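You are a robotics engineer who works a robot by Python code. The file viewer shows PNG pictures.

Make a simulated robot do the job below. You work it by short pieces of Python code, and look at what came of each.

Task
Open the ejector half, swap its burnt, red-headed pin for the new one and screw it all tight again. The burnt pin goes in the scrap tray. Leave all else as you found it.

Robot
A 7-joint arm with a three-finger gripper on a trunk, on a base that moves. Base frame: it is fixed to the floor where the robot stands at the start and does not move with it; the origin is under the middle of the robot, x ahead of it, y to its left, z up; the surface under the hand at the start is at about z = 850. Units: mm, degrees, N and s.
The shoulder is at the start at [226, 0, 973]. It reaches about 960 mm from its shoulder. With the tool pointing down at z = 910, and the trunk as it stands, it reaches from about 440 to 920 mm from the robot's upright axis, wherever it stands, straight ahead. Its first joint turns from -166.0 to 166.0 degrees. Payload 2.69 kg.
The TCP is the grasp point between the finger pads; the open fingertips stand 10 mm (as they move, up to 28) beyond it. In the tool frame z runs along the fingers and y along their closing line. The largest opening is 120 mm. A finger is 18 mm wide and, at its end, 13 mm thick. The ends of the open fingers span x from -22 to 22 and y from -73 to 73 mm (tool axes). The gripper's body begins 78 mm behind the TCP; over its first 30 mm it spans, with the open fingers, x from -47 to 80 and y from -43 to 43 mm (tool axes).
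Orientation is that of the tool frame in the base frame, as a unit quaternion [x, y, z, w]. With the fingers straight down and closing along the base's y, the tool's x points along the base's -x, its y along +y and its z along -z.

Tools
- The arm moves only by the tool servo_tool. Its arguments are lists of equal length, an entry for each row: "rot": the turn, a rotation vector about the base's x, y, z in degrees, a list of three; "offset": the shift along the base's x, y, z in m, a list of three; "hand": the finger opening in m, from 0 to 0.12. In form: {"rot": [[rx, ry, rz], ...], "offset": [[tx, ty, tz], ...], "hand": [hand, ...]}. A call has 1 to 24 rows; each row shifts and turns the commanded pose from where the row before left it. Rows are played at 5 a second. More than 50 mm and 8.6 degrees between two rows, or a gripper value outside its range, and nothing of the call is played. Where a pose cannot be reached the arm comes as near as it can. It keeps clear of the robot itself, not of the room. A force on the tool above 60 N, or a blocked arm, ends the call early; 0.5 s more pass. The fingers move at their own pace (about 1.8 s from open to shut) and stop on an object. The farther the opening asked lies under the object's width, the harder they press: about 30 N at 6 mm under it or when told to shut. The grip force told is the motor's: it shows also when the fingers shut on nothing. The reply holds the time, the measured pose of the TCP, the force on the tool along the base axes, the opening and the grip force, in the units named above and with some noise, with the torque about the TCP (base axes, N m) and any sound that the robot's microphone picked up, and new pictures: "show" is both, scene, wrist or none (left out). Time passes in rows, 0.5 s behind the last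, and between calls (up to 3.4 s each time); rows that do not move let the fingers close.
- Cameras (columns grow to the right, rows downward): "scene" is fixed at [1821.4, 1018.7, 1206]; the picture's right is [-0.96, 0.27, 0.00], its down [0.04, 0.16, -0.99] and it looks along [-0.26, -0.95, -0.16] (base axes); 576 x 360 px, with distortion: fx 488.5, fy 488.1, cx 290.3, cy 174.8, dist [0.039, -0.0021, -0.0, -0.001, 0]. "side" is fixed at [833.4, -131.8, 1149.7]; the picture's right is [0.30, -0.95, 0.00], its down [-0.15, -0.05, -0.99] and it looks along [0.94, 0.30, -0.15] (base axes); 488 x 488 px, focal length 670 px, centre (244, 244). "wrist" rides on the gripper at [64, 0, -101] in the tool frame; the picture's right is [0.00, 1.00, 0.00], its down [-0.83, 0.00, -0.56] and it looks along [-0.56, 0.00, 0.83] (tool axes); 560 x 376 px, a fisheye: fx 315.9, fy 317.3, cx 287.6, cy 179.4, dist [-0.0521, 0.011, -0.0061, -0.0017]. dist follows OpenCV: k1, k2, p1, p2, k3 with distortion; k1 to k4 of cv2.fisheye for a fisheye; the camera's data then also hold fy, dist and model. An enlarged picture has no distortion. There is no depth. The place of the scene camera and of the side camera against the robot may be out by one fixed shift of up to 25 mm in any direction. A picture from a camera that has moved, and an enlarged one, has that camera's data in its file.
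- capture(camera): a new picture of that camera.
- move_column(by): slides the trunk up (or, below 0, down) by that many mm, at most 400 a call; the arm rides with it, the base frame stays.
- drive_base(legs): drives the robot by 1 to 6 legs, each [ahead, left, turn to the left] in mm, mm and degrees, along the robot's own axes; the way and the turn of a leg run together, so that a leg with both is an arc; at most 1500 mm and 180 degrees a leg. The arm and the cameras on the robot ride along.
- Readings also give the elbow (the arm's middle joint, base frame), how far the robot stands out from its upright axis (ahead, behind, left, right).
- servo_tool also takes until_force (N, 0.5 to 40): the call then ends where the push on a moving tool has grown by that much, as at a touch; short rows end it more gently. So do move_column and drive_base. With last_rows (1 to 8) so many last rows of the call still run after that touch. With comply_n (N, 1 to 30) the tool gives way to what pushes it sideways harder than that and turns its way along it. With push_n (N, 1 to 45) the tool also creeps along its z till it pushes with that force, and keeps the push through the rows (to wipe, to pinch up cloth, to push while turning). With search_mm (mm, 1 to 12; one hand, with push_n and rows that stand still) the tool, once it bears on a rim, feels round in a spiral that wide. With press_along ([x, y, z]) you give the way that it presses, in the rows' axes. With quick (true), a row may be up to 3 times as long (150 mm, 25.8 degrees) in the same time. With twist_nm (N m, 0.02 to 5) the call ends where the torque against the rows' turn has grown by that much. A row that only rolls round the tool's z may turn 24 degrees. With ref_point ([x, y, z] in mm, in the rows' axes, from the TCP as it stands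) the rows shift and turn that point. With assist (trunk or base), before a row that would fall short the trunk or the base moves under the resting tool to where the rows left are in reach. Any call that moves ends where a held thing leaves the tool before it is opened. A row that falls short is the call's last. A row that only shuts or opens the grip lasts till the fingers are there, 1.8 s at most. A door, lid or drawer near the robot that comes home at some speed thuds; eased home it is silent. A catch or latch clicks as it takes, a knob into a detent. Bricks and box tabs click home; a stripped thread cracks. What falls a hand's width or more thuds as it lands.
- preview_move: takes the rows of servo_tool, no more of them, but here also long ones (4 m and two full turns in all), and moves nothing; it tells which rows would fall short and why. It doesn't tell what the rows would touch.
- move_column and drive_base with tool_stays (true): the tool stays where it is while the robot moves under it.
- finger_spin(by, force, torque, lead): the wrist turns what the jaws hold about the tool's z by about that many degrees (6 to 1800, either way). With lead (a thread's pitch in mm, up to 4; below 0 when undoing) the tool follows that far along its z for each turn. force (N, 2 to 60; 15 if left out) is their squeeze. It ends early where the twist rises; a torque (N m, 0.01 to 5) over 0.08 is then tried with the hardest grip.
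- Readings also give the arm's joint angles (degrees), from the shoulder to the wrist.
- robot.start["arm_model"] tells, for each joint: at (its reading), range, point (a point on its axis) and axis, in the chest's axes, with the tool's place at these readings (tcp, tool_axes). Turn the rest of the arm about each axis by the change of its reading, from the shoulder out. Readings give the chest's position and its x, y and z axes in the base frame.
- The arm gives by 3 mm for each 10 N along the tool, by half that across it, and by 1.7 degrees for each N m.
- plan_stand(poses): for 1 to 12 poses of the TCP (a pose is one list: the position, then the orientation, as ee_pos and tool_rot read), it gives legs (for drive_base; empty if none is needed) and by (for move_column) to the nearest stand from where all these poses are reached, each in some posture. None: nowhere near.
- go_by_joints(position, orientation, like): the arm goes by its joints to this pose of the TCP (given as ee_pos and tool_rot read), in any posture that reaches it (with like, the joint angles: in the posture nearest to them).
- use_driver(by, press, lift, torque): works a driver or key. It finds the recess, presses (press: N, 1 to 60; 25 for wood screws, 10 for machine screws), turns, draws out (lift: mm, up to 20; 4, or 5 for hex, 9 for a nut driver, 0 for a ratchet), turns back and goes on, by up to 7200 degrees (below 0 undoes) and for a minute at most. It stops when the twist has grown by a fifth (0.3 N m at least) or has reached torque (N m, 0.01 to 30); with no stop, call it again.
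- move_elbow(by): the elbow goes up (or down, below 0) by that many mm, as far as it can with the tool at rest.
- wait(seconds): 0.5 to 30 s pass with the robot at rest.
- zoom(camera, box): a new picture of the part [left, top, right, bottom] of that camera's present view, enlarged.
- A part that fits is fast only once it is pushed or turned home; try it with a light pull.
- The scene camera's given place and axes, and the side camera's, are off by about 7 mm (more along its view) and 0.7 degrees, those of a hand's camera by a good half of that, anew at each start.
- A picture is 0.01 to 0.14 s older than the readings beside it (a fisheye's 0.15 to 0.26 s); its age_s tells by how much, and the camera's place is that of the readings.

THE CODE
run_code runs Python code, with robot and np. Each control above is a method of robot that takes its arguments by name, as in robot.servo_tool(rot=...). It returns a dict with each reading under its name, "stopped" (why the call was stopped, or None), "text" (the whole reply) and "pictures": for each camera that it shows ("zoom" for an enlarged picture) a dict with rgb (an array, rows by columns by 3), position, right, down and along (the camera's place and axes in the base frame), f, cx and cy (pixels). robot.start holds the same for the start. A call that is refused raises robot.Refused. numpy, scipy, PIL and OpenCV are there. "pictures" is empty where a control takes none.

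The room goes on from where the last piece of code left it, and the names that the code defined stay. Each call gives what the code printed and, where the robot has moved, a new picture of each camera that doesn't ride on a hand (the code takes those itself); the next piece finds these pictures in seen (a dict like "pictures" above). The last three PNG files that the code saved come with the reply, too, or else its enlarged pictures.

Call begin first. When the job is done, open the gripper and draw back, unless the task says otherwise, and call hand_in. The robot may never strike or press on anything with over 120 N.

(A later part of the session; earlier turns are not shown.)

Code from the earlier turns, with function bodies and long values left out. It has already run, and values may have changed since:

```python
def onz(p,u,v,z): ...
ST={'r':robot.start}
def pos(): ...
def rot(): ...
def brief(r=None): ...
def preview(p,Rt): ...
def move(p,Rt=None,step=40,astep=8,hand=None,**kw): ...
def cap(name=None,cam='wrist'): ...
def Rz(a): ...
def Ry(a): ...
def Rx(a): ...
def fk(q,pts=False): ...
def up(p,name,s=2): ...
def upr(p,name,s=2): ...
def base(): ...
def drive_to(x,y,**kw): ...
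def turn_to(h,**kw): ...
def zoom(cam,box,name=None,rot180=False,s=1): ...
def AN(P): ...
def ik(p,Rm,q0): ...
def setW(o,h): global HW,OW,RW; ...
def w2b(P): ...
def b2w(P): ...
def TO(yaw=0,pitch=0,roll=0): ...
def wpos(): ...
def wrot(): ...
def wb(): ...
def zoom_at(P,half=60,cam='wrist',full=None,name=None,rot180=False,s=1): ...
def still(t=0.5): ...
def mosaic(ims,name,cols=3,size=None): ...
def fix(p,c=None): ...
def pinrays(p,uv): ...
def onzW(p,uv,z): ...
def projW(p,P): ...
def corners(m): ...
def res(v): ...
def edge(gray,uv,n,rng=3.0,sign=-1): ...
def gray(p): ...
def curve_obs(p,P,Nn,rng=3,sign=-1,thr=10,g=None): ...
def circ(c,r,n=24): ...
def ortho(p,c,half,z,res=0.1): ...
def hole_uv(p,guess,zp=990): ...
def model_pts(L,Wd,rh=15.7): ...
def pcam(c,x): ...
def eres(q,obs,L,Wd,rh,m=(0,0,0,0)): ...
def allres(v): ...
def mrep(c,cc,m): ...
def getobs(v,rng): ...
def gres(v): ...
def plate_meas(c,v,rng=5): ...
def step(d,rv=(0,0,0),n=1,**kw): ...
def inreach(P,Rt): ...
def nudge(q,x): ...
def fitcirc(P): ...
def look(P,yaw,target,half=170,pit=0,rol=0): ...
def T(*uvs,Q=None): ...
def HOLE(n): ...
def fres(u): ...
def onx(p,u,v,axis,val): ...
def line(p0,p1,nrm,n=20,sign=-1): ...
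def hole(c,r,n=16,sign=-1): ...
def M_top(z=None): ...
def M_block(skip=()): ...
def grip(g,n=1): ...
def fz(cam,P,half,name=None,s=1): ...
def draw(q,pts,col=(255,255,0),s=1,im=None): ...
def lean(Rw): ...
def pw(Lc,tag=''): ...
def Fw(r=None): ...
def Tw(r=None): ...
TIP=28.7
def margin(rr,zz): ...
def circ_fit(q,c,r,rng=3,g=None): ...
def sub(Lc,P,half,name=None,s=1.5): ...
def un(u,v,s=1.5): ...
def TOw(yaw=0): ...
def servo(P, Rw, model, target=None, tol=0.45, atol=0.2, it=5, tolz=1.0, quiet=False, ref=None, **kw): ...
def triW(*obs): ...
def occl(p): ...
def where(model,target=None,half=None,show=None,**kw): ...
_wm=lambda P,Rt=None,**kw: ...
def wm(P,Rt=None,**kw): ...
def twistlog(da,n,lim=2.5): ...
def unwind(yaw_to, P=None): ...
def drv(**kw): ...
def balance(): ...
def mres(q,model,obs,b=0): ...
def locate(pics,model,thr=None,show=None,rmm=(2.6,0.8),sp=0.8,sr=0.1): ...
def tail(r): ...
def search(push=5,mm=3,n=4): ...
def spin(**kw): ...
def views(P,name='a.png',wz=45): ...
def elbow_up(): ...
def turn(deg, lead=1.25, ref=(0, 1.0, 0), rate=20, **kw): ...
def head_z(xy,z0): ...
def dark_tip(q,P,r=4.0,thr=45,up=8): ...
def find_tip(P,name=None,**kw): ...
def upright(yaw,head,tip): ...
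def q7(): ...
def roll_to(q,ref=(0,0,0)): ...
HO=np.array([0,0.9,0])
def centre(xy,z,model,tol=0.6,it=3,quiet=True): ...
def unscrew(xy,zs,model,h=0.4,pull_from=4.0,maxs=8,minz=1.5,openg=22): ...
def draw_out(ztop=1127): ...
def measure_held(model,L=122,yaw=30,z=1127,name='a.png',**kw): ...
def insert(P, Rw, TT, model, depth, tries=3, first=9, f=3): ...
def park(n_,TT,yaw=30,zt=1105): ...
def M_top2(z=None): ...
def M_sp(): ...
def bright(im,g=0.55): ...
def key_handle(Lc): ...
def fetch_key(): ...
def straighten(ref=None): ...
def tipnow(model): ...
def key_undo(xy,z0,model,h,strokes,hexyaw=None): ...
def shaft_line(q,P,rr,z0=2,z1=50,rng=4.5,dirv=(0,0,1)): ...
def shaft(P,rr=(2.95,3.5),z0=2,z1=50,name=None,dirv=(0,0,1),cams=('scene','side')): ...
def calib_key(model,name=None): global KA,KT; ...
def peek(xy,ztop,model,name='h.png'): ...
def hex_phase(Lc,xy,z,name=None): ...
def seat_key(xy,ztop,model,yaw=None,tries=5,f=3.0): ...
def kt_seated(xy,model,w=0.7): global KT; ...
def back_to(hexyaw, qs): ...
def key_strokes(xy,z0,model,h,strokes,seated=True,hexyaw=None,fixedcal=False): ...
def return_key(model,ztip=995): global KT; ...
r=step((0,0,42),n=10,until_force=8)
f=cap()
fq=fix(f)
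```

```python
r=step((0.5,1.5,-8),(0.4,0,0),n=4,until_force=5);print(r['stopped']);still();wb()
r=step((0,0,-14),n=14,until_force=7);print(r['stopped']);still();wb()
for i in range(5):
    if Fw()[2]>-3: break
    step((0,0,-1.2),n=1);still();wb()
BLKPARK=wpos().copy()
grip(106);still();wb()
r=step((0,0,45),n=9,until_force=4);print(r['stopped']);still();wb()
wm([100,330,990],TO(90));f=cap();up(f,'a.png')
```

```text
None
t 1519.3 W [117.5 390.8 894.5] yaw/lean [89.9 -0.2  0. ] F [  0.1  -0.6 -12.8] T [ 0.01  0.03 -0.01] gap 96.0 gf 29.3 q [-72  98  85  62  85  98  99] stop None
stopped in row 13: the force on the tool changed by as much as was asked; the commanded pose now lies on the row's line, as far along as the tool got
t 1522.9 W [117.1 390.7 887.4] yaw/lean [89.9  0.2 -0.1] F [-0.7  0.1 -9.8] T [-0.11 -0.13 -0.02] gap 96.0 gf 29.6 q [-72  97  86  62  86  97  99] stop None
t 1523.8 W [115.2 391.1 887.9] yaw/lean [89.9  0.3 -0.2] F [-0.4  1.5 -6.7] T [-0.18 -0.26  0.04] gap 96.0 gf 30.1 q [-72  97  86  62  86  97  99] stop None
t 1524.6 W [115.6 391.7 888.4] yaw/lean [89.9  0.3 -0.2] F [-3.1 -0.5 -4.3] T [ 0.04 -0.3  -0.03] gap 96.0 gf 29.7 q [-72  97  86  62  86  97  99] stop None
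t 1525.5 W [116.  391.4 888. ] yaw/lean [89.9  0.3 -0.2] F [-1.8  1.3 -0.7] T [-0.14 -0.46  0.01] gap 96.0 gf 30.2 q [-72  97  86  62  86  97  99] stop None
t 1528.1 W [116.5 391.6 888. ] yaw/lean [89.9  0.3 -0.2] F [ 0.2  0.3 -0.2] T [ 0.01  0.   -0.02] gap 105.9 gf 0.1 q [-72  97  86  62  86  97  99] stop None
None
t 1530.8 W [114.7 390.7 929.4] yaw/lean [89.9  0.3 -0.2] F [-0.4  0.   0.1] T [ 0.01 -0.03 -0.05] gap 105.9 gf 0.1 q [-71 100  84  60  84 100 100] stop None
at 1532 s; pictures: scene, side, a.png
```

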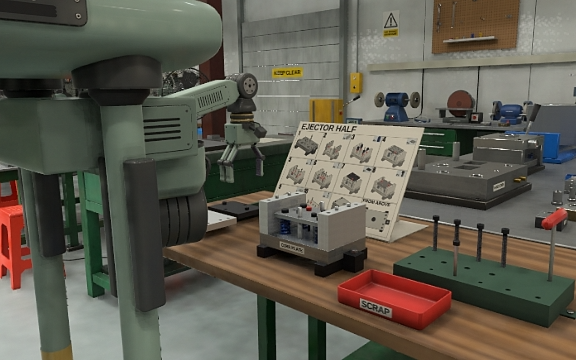

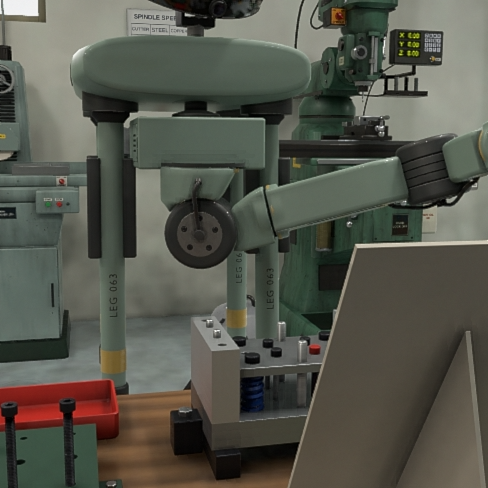

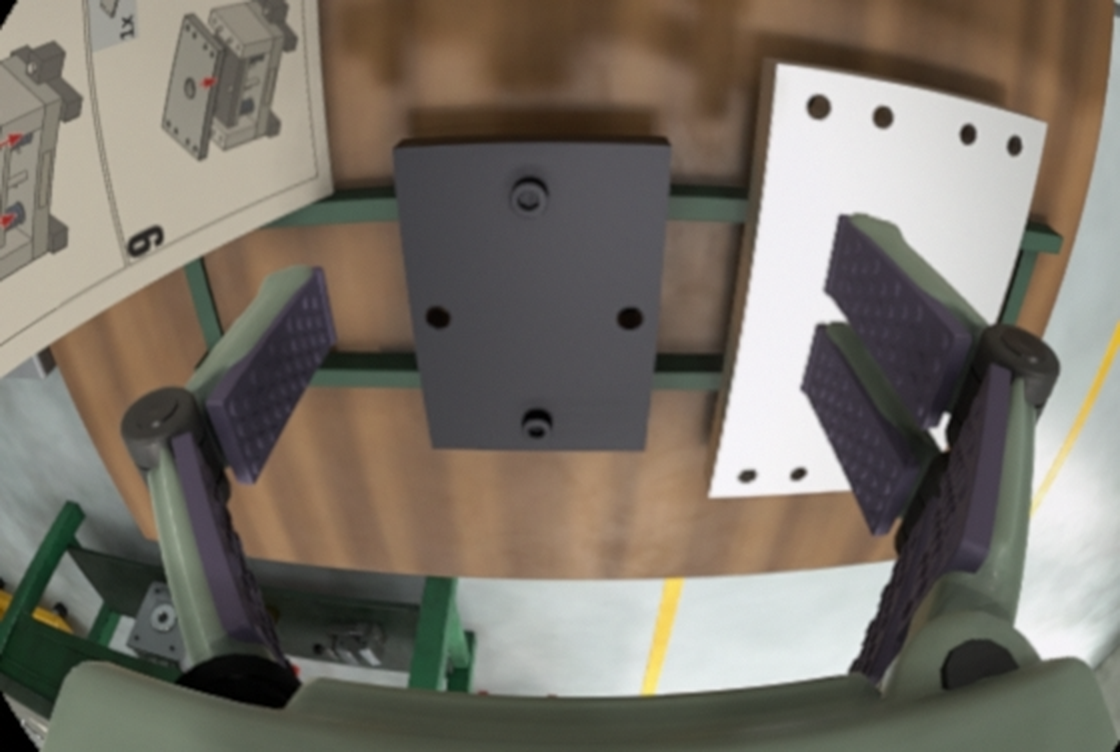

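```python
wm([0,250,1060],TO(70),hand=0.12);OPEN2=[]
for P,yaw in [([-25,0,1055],0),([0,-25,1055],90),([25,0,1055],180)]:
    wm(P,TO(yaw));Lc=where(M_sp());pw(Lc);q=sub(Lc,[0,0,950],130);OPEN2.append(q)
ZR=948.4
mosaic([bright(ortho(q,[0,0],80,z,0.2),.7) for q,z in zip(OPEN2+[OPEN2[0]],(ZR+8,ZR+8,ZR+8,ZR))],'o1.png',2)
qs=fz('scene',[0,0,955],20,'o2.png',s=2);qd=fz('side',[0,0,955],45,'o3.png',s=2)
```

```text
true [ -22.06    1.2  1055.18] [-0.07  0.03  0.03] read [ -22.5    2.  1054.7] fit 142 145 0.11
 true [  -0.84  -25.82 1054.9 ] [89.87 -0.22 -0.32] read [  -0.   -25.5 1055.2] fit 125 129 0.1
 true [  24.95   -1.05 1055.44] [-179.72    0.16    0.31] read [  25.6    1.1 1054.8] fit 140 144 0.09
at 1543 s; pictures: scene, side, o1.png, o2.png, o3.png
```

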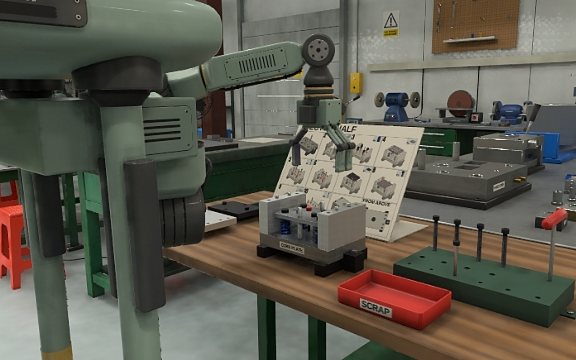

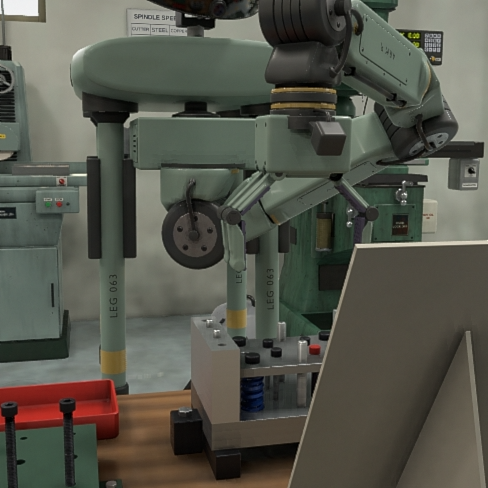

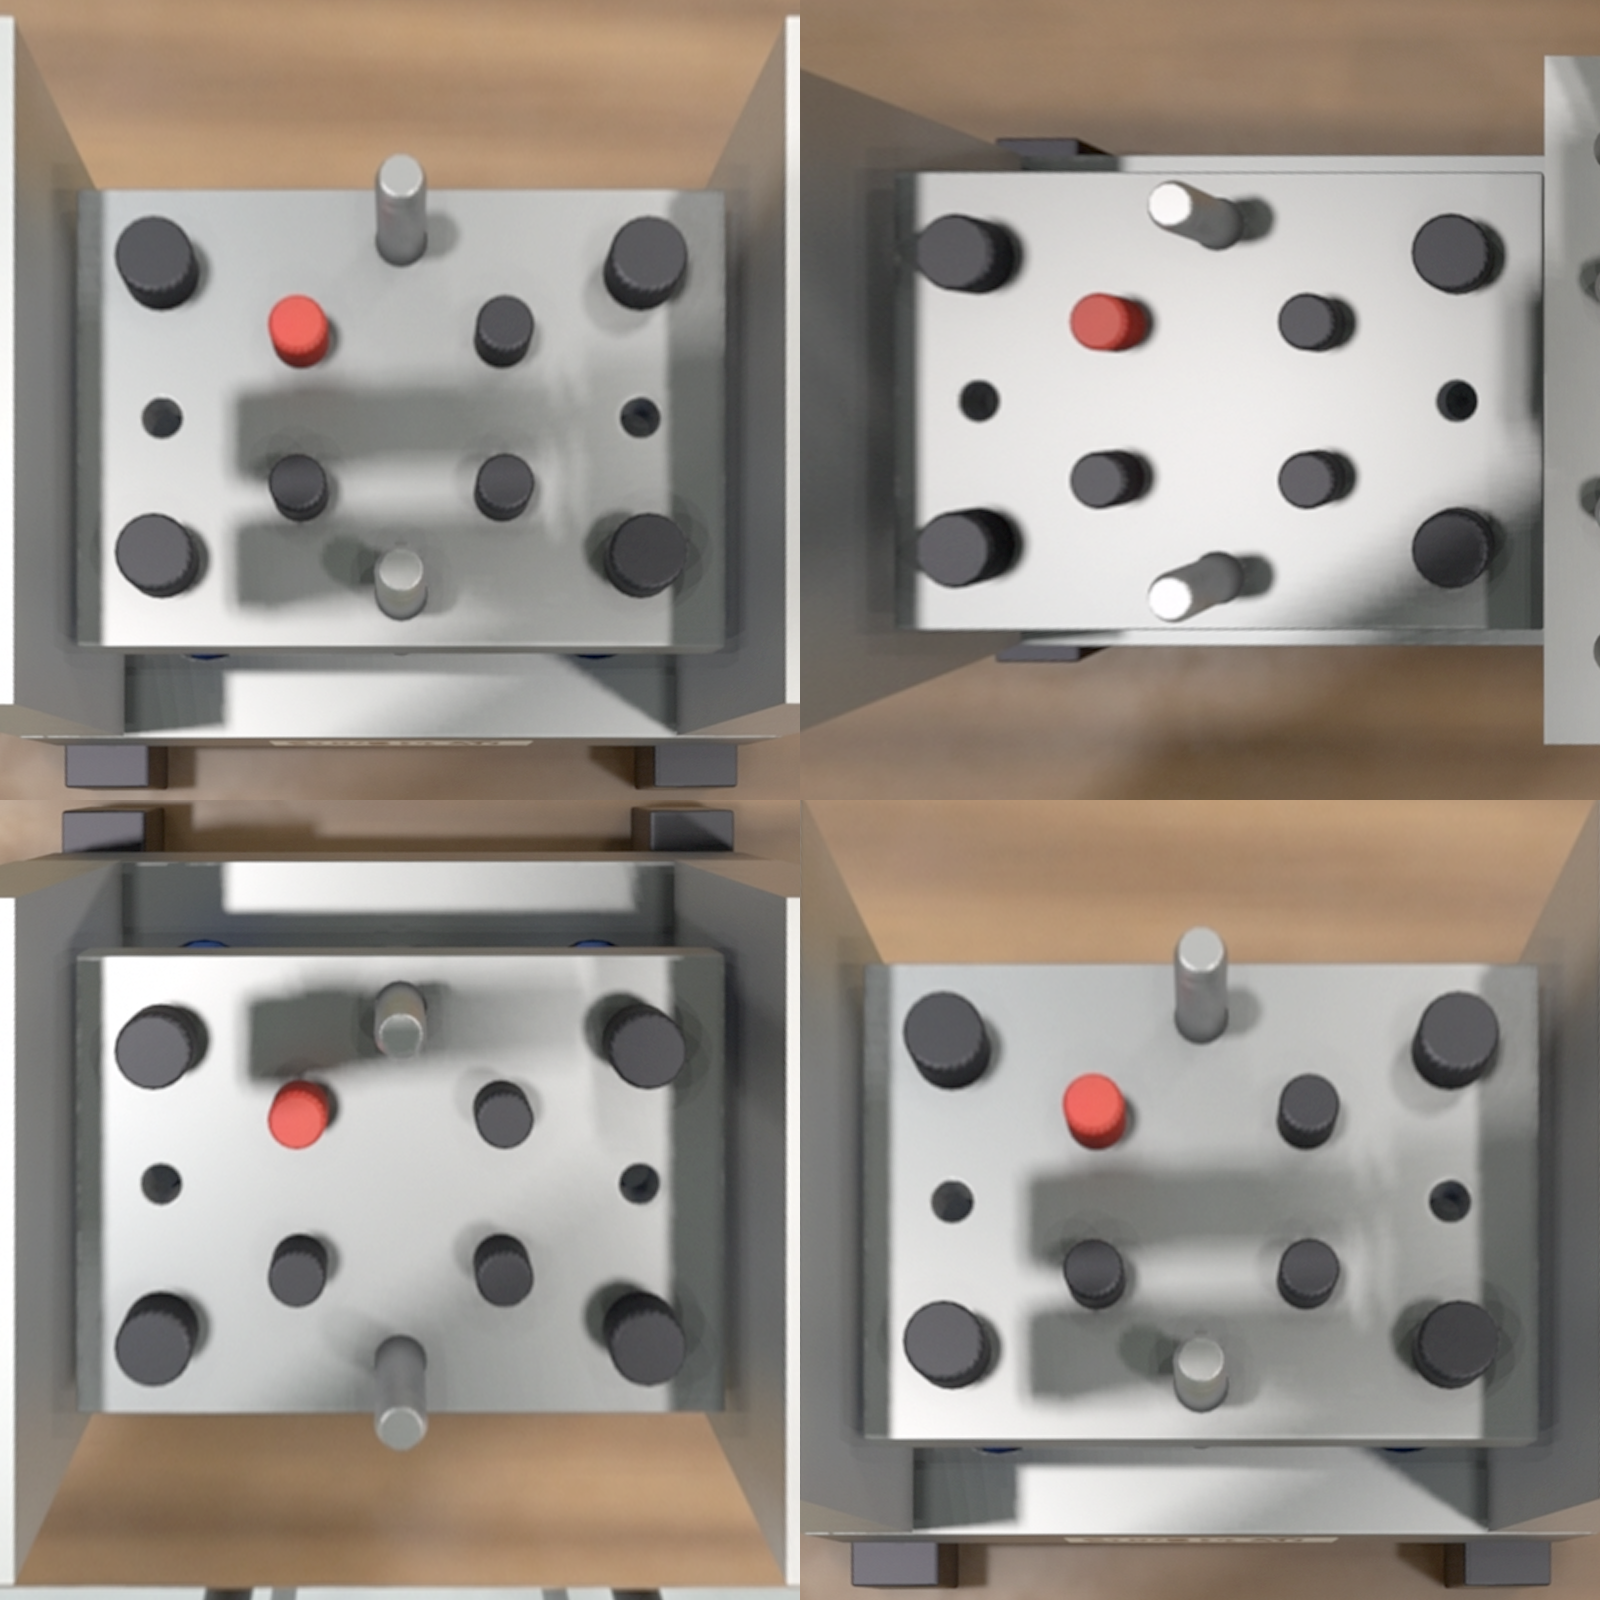

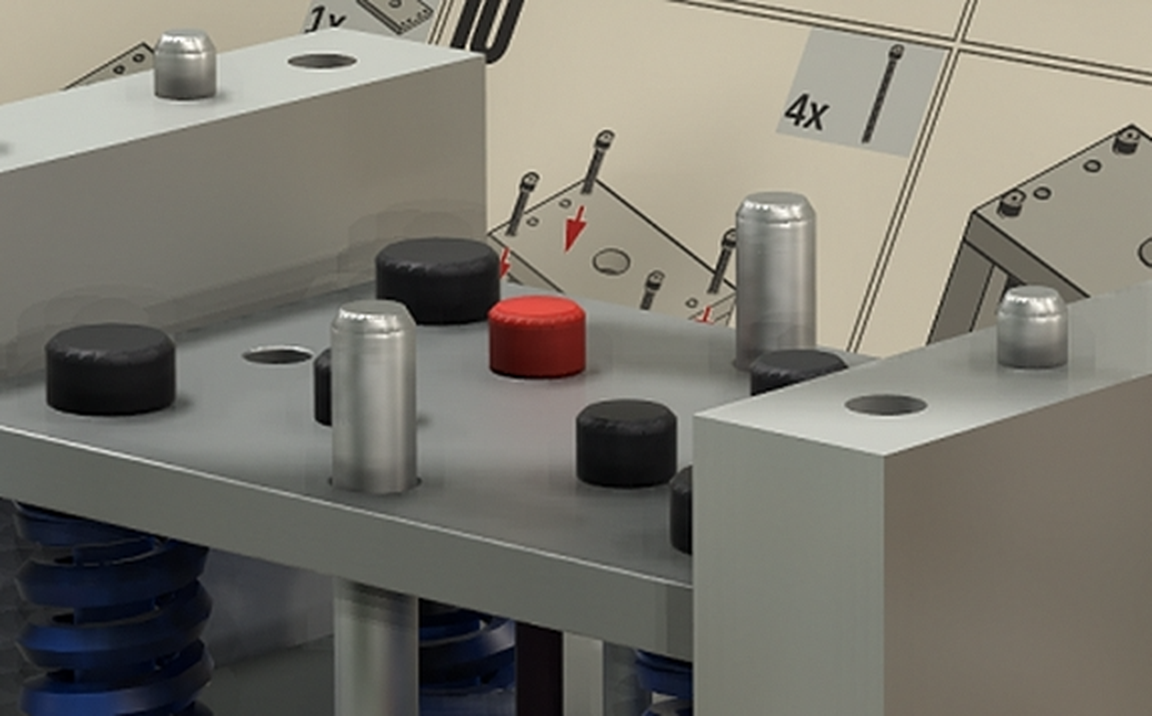

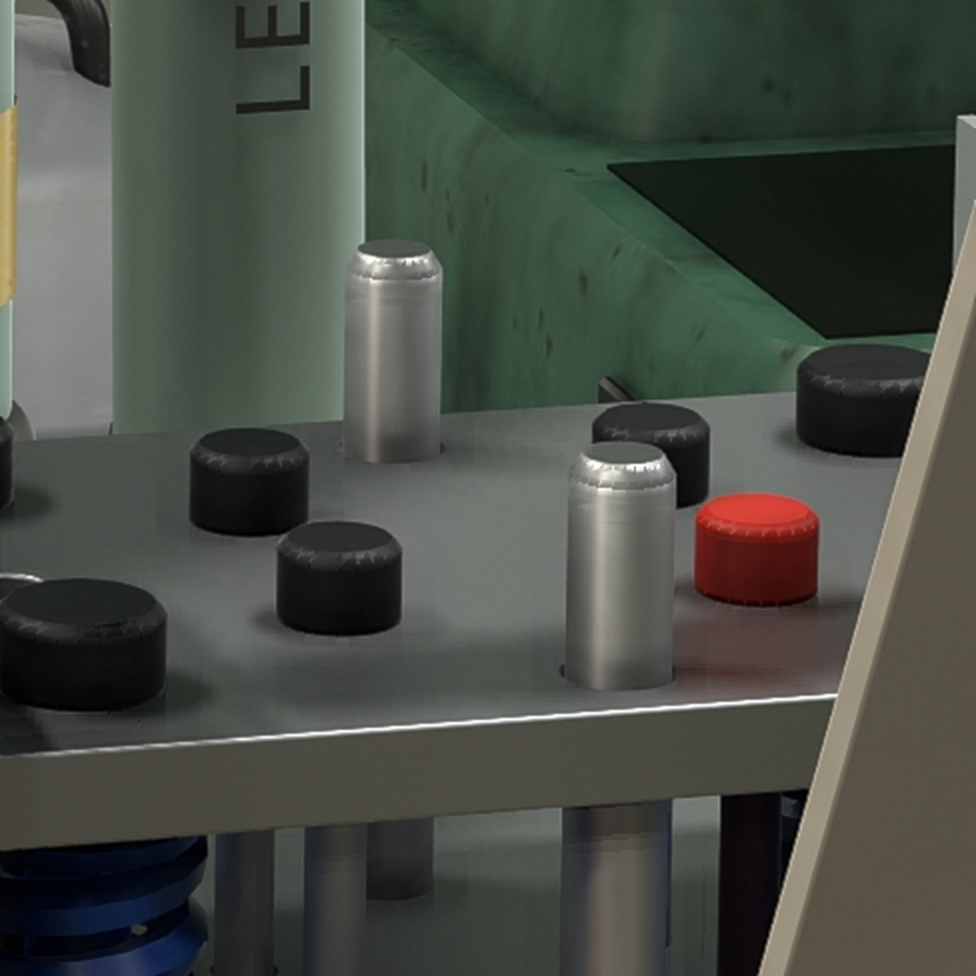

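```python
print(triW((qs,537,307,2),(qd,757,509,2)))
RP=np.array([15.7,20.4])
OB=[((37,0),5),((-37,0),5)]+[((sx*29.5,sy*49.3),7.8) for sx in(-1,1) for sy in(-1,1)]+[((-15.7,20.4),5.9),((15.7,-20.4),5.9),((-15.7,-20.4),5.9)]
def clear(yaw,g=18):
    Rm=TOw(yaw);m=99
    for c,r_ in OB:
        p=Rm.inv().apply([c[0]-RP[0],c[1]-RP[1],0])+HO
        for x0,x1,y0,y1 in[(-10,10,-g/2-13.5,-g/2),(-23,23,g/2,g/2+13.5)]:
            m=min(m,np.hypot(max(x0-p[0],0,p[0]-x1),max(y0-p[1],0,p[1]-y1))-r_)
    return round(float(m),1)
print([(y,clear(y)) for y in range(-40,300,10)])
```

```text
(array([ 15.984,  20.918, 956.311]), [0.12, 0.12])
[(-40, 1.6), (-30, 2.5), (-20, 2.5), (-10, 1.5), (0, -0.5), (10, -3.3), (20, -7.0), (30, -4.4), (40, -4.8), (50, -3.4), (60, -0.3), (70, -0.9), (80, 1.5), (90, 3.9), (100, 3.4), (110, 2.0), (120, -0.3), (130, -3.4), (140, -4.8), (150, -1.7), (160, -1.0), (170, -3.5), (180, -5.0), (190, -2.8), (200, -0.1), (210, 1.7), (220, 2.7), (230, 2.8), (240, 0.9), (250, 0.3), (260, -2.1), (270, -5.0), (280, -4.7), (290, -6.5)]
at 1543 s; pictures: none, as the robot has not moved
```

```python
RP=np.array([15.8,20.5])
def M_ret():
    return M_sp()+[hole([0,sy*49.8,ZR],4.1) for sy in(-1,1)]+[line([sx*47.4,-55,ZR],[sx*47.4,55,ZR],[sx,0,0],12) for sx in(-1,1)]
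wm([*RP,1020],TO(94),hand=0.018)
Lc=servo([*RP,1003],TOw(94),M_ret(),ref=HO,tol=0.6,atol=0.3,it=5,show='b.png')
r=step((0,0,-14),n=5,until_force=3);print(r['stopped'])
Lc=servo([*RP,988.5],TOw(94),M_ret(),ref=HO,tol=0.6,atol=0.3,it=5)
r=step((0,0,-9.5),n=5,until_force=3);print(r['stopped'])
Lc=servo([*RP,ZR+TIP+1.3],TOw(94),M_ret(),ref=HO,tol=0.6,atol=0.3,it=5,tolz=0.6);wb()
_=views([*RP,958])
```

```text
servo it2 err [-0.32 -0.24  0.74] true [  17.02   20.81 1002.26] [94.07  0.03 -0.29] read [  17.7   21.5 1001.9] fit 30 31 0.05
None
servo it4 err [-0.49 -0.   -0.38] true [ 17.19  20.56 988.87] [94.11  0.28  0.04] read [ 17.2  21.4 988.1] fit 40 43 0.07
None
servo it5 err [ 0.66  0.1  -0.31] true [ 16.04  20.46 978.71] [94.08  0.26  0.02] read [ 17.   21.  977.8] fit 41 41 0.04
t 1561.8 W [ 17.   21.  977.8] yaw/lean [94.2  0.4  0.1] F [ 0.1 -0.4  0.1] T [0.01 0.   0.  ] gap 18.2 gf 0.1 q [-69 104  70 116  67 101  33] stop None
at 1562 s; pictures: scene, side, b.png, a.png
```

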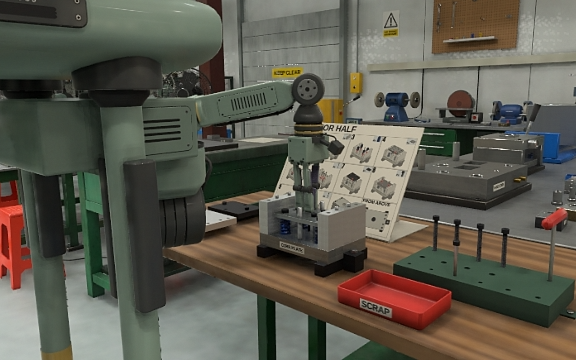

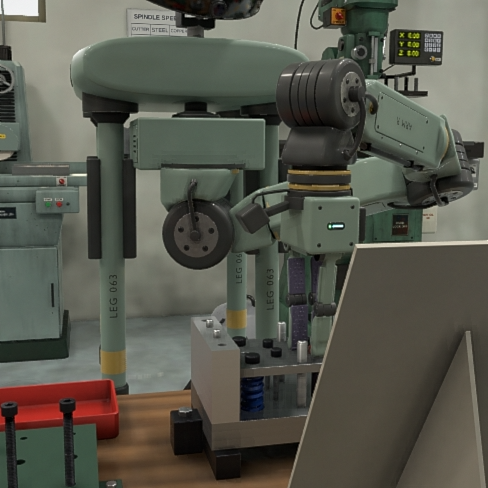

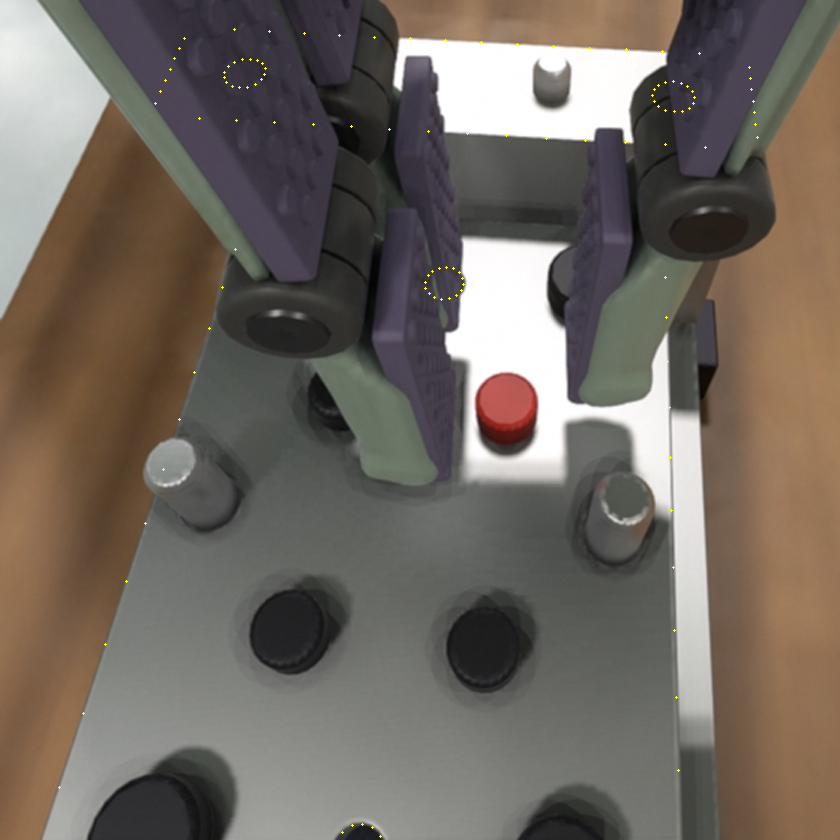

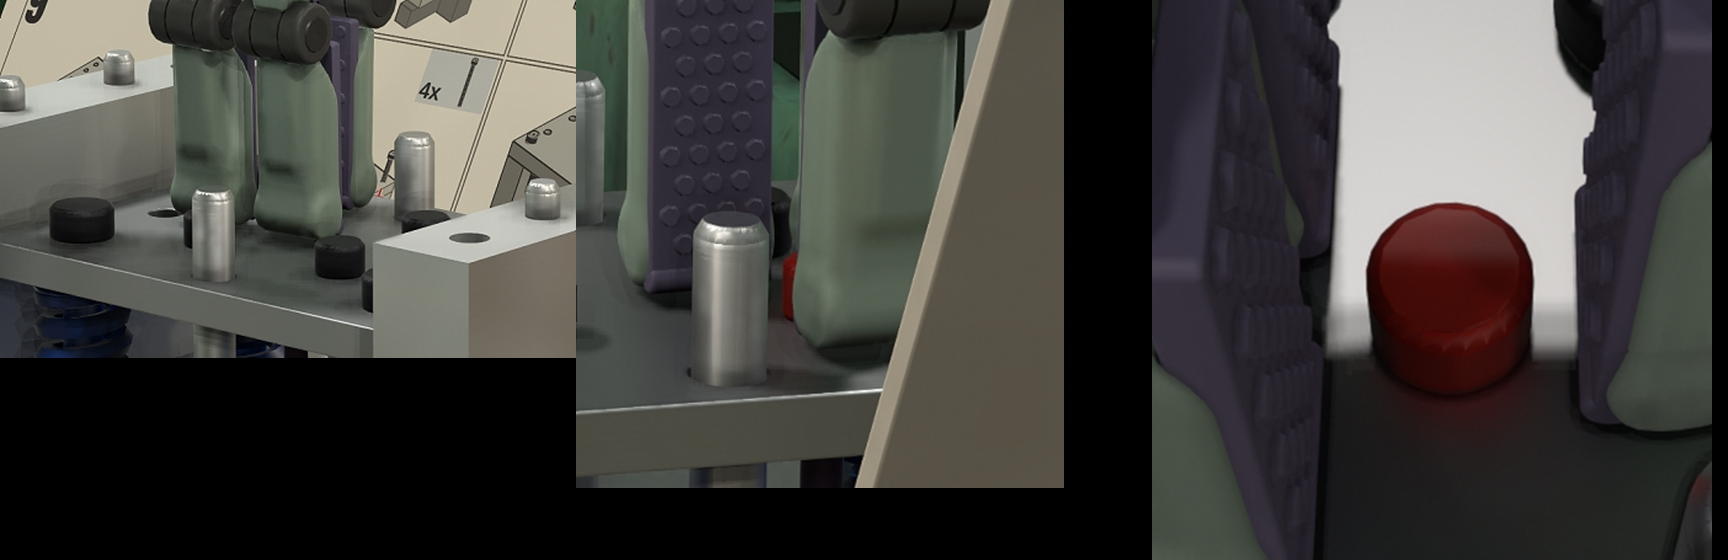

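```python
grip(0);still();wb()
r=step((0,0,8),n=8,until_force=6);print(r['stopped']);still();wb()
_=views([*RP,962],'b.png')
if not r['stopped']:
    r=step((0,0,45),n=12,until_force=6);print(r['stopped']);still();wb()
    if not r['stopped']:
        r=step((0,0,55),n=12,until_force=6);print(r['stopped']);still();wb()
qs=fz('scene',[*RP,1000],36,'a.png',s=1.5)
```

```text
t 1563.1 W [ 17.1  21.  977.7] yaw/lean [94.1 -0.2 -0.4] F [1.4 0.6 0.4] T [ 0.   -0.01 -0.01] gap 10.0 gf 30.0 q [-69 105  70 117  68 101  33] stop None
None
t 1565.5 W [ 16.1  20.7 985.4] yaw/lean [94.1 -0.2 -0.3] F [1.3 0.5 0.3] T [ 0.04 -0.07  0.03] gap 10.0 gf 29.9 q [-69 105  69 116  67 102  33] stop None
None
t 1569.0 W [  16.2   21.2 1030.4] yaw/lean [94.1 -0.2 -0.4] F [ 0.7 -0.1 -0.9] T [ 0.01 -0.03  0.  ] gap 10.0 gf 29.8 q [-68 108  65 112  63 105  34] stop None
None
t 1572.3 W [  16.1   21.2 1085.3] yaw/lean [93.6  0.   0. ] F [ 0.2  0.3 -1.2] T [ 0.01 -0.01  0.02] gap 10.0 gf 30.1 q [-66 112  61 105  59 110  36] stop None
at 1572 s; pictures: scene, side, b.png, a.png
```

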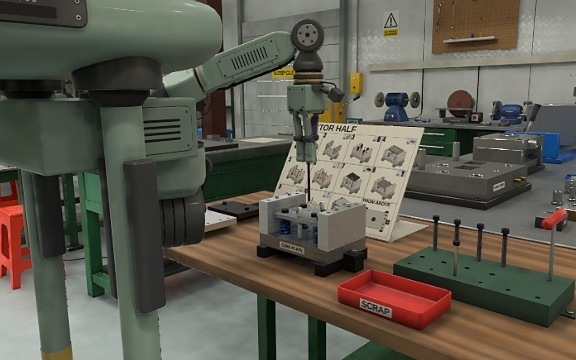

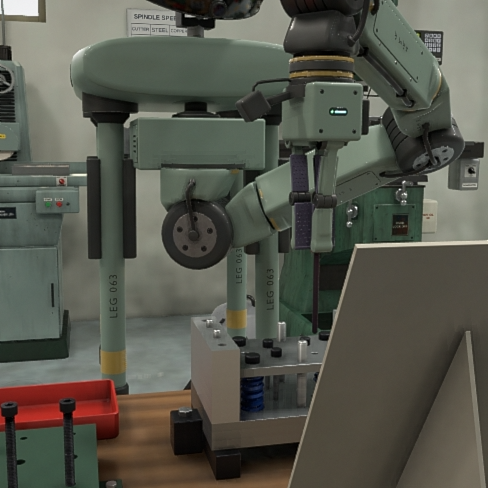

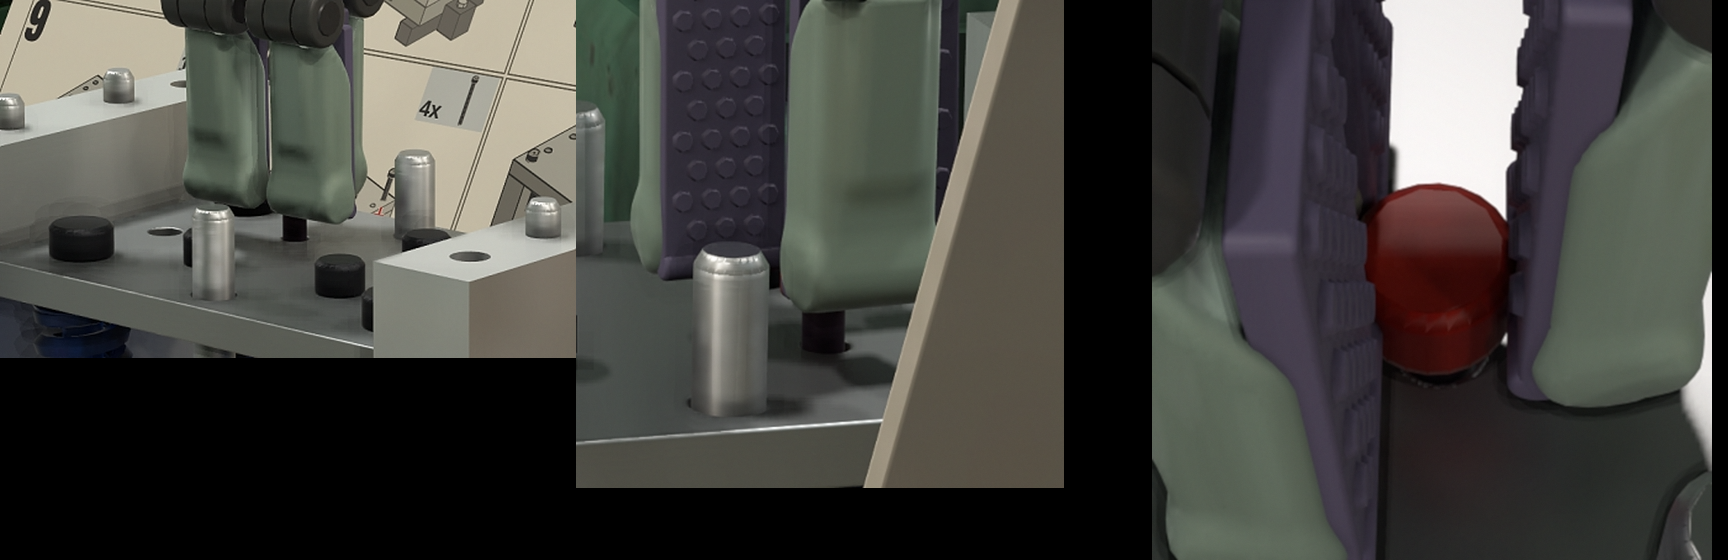

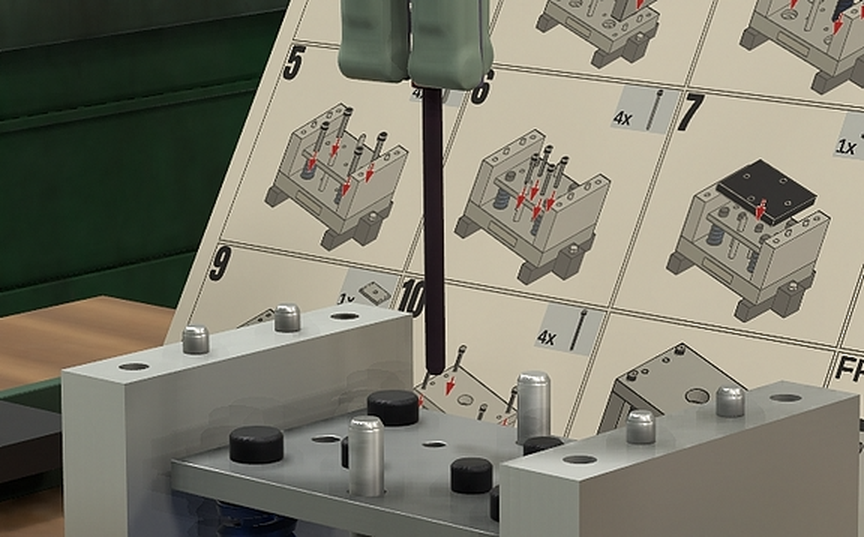

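```python
wm([16,20,1112],TO(94));wm([0,-200,1112],TO(120))
B=w2b([-790,-25,0]);drive_to(B[0],B[1]);still();wb();print(b2w([*base()[:2],0]))
Rt=TO(138,-58);ax=(RW.inv()*Rt).apply([0,0,1]);tipT=np.array([-56,-300,858.]);Pt=tipT-115*ax;print(ax,Pt)
preview(w2b(Pt+[0,0,70]),Rt);preview(w2b(Pt),Rt)
Rw=RW.inv()*Rt
for p in [(-47,43,-78),(-47,-43,-78),(-22,20,29),(-60,0,-235),(0,0,25)]: print(p,(Pt+Rw.apply(p)).round(0))
```

```text
base [2165.5  459.2 -148.8] None
t 1578.0 W [-192.6 -199.8 1111.1] yaw/lean [120.1   0.    0.2] F [-0.  -0.2 -0.2] T [ 0.04 -0.03 -0.02] gap 10.0 gf 30.2 q [-36 119  64 100  56 107 -17] stop None
[-791.606  -25.971    0.   ]
[ 0.63  -0.567 -0.53 ] [-128.476 -234.743  918.941]
every row is in reach
every row is in reach
(-47, 43, -78) [-225. -206.  920.]
(-47, -43, -78) [-167. -142.  920.]
(-22, 20, 29) [-132. -258.  885.]
(-60, 0, -235) [-300.  -80.  993.]
(0, 0, 25) [-113. -249.  906.]
at 1578 s; pictures: scene, side
```

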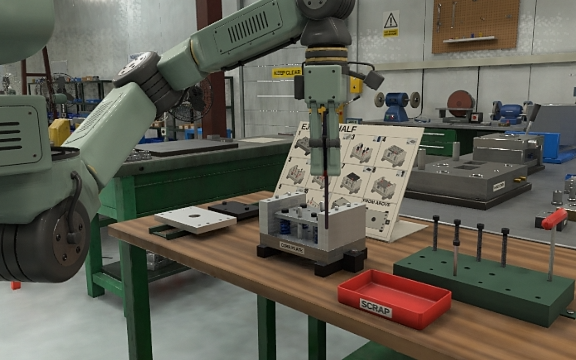

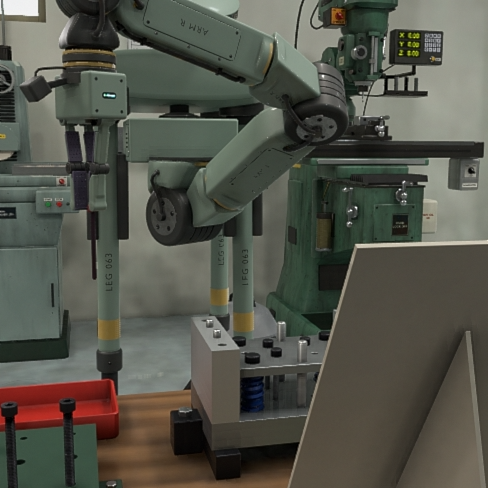

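```python
wm(Pt+[-20,15,130],TO(138,-30),step=25,astep=5);wm(Pt+[0,0,60],Rt,step=25,astep=5);wb();print(b2w(ST['r']['elbow']))
wm(Pt+[0,0,12],Rt,step=10);wb()
r=step((0,0,-22),n=16,until_force=2);print(r['stopped']);still();wb()
qs=fz('scene',[-90,-260,880],40,'a.png',s=1.5);f=cap();up(f,'b.png',1.5)
```

```text
t 1583.2 W [-130.5 -232.8  979.8] yaw/lean [137.8 -36.3  32.2] F [ 0.6 -0.7  0.4] T [-0.02  0.03  0.01] gap 10.0 gf 29.3 q [-55  88  75 141 123  61 -53] stop None
[-336.2    247.029 1034.3  ]
t 1585.1 W [-127.7 -234.1  930.6] yaw/lean [138.2 -35.8  32.5] F [-0.5 -0.  -0.2] T [ 0.04 -0.    0.02] gap 10.0 gf 30.2 q [-56  83  83 142 132  59 -52] stop None
None
t 1589.1 W [-129.3 -235.9  908.7] yaw/lean [138.3 -35.9  32.7] F [0.  1.2 1.1] T [-0.06 -0.1   0.02] gap 10.0 gf 29.4 q [-57  80  88 142 136  58 -52] stop None
at 1589 s; pictures: scene, side, a.png, b.png
```

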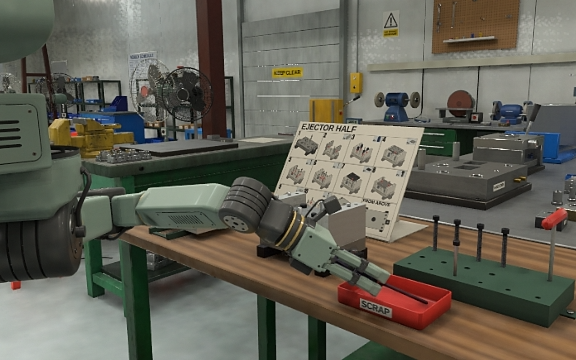

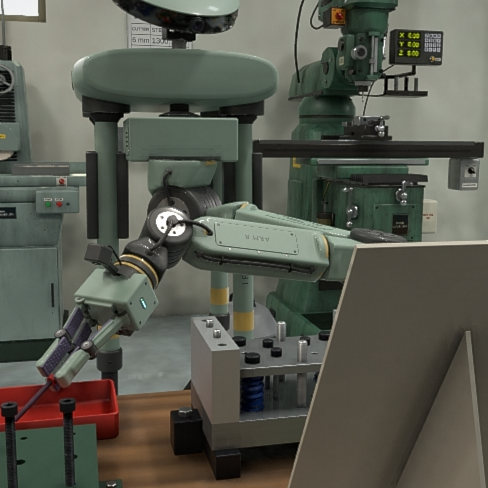

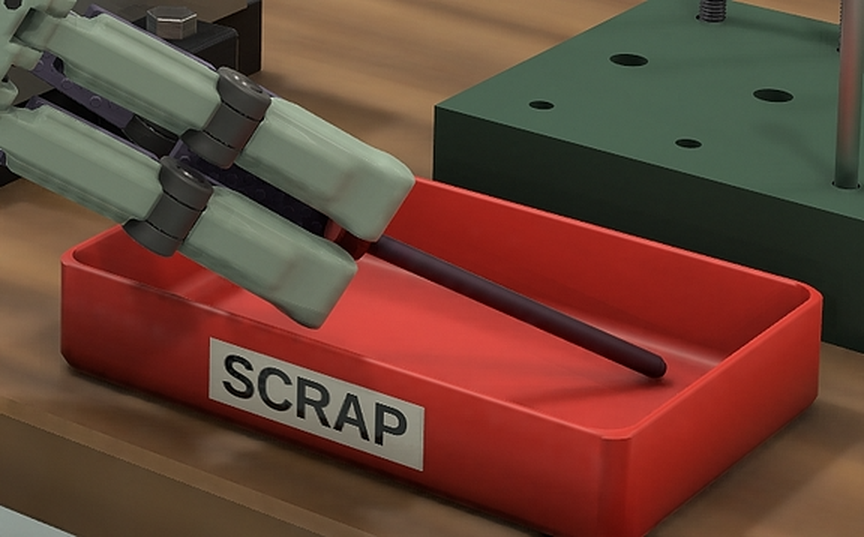

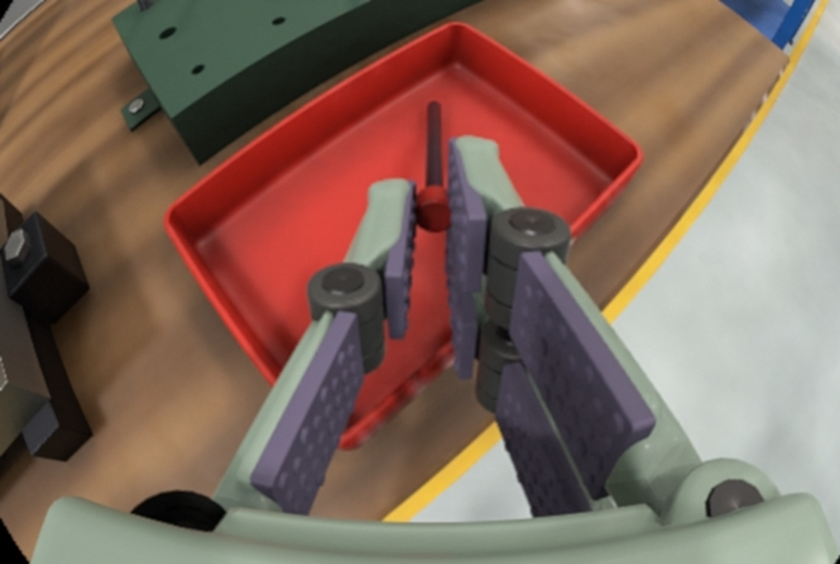

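```python
r=grip(26);print(tail(r));r=still(1);print(tail(r))
wm(Pt+[-10,10,70],Rt,step=20)
wm(Pt+[-20,15,150],TO(138,-20),step=25,astep=5)
wm([-150,-220,1080],TO(120),step=25,astep=6);wb()
qs=fz('scene',[-90,-260,870],34,'a.png',s=1.5)
```

```text
t 1597.3 W [-149.7 -221.5 1078.7] yaw/lean [120.1   0.3  -0. ] F [ 0.5  0.4 -0.6] T [ 0.01 -0.02  0.02] gap 25.9 gf 0.0 q [-28 113  68  94  64 109 -16] stop None
at 1597 s; pictures: scene, side, a.png
```

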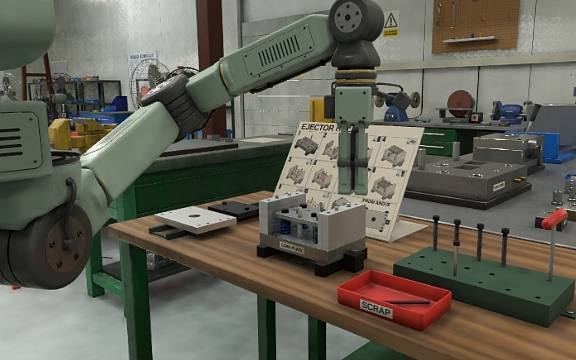

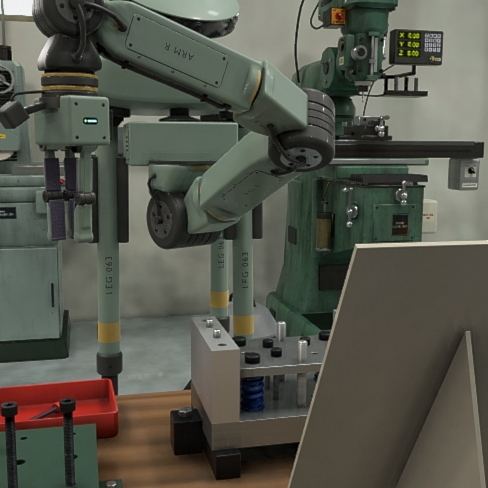

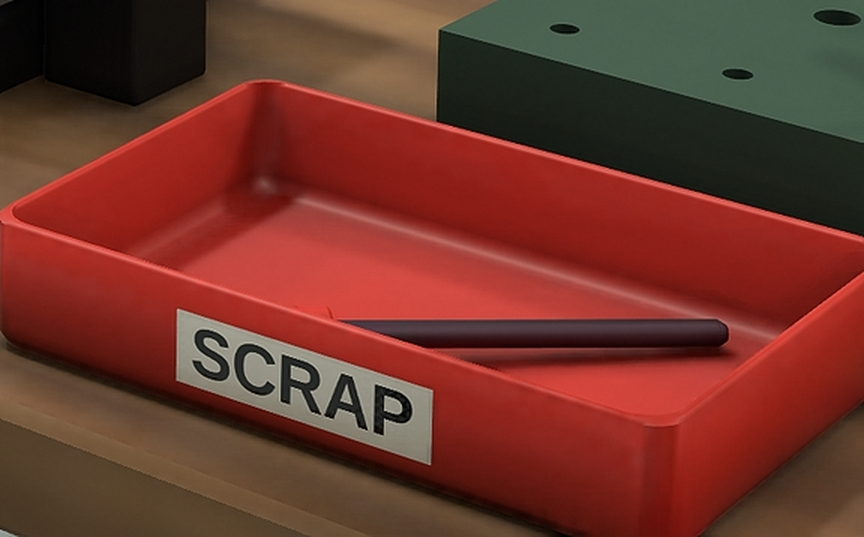

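```python
B=w2b([-605,-25,0]);drive_to(B[0],B[1]);still();wb();print(b2w([*base()[:2],0]))
wm([40,20,1040],TO(0),hand=0.1);Lc=where(M_ret());pw(Lc)
q=sub(Lc,[*RP,ZR],22);fc=circ_fit(q,[*RP,ZR],3.4,rng=12);print('hole',fc,'cam',b2w(q['position']))
ims=[bright(ortho(q,RP,8,ZR,0.04),.7)]
wm([65,20.5,1030],TO(0));Lc=where(M_ret(),rmm=(2,0.8));pw(Lc)
q=sub(Lc,[*RP,ZR],22);fc=circ_fit(q,[*RP,ZR],3.4,rng=12);print('hole',fc,'cam',b2w(q['position']))
ims.append(bright(ortho(q,RP,8,ZR,0.04),.5))
qs=fz('scene',[*RP,925],20);qd=fz('side',[*RP,925],36)
ims+=[bright(draw(q_,[[*RP,ZR],[*RP,901.1]]),.7) for q_ in(qs,qd)]
mosaic(ims,'a.png',2)
```

```text
base [2005.   364.4 -148.2] None
t 1599.6 W [  44.  -214.3 1080.5] yaw/lean [120.6   0.3  -0. ] F [0.  0.2 0.3] T [-0.01  0.04 -0.01] gap 25.9 gf 0.1 q [-28 113  68  94  64 109 -16] stop None
[-604.048  -28.237    0.   ]
 true [  38.83   18.34 1040.7 ] [0.11 0.01 0.27] read [  38.9   17.9 1040.2] fit 113 129 0.08
hole (array([15.876, 20.744,  3.639]), np.float64(0.04088813268955671)) cam [ -22.953   16.921 1137.823]
 true [  65.64   20.78 1030.06] [-0.39 -0.33 -0.11] read [  66.    20.5 1031.2] fit 110 123 0.08
hole (array([16.021, 20.805,  3.543]), np.float64(0.05740729810773604)) cam [   3.273   19.262 1126.815]
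at 1605 s; pictures: scene, side, a.png
```

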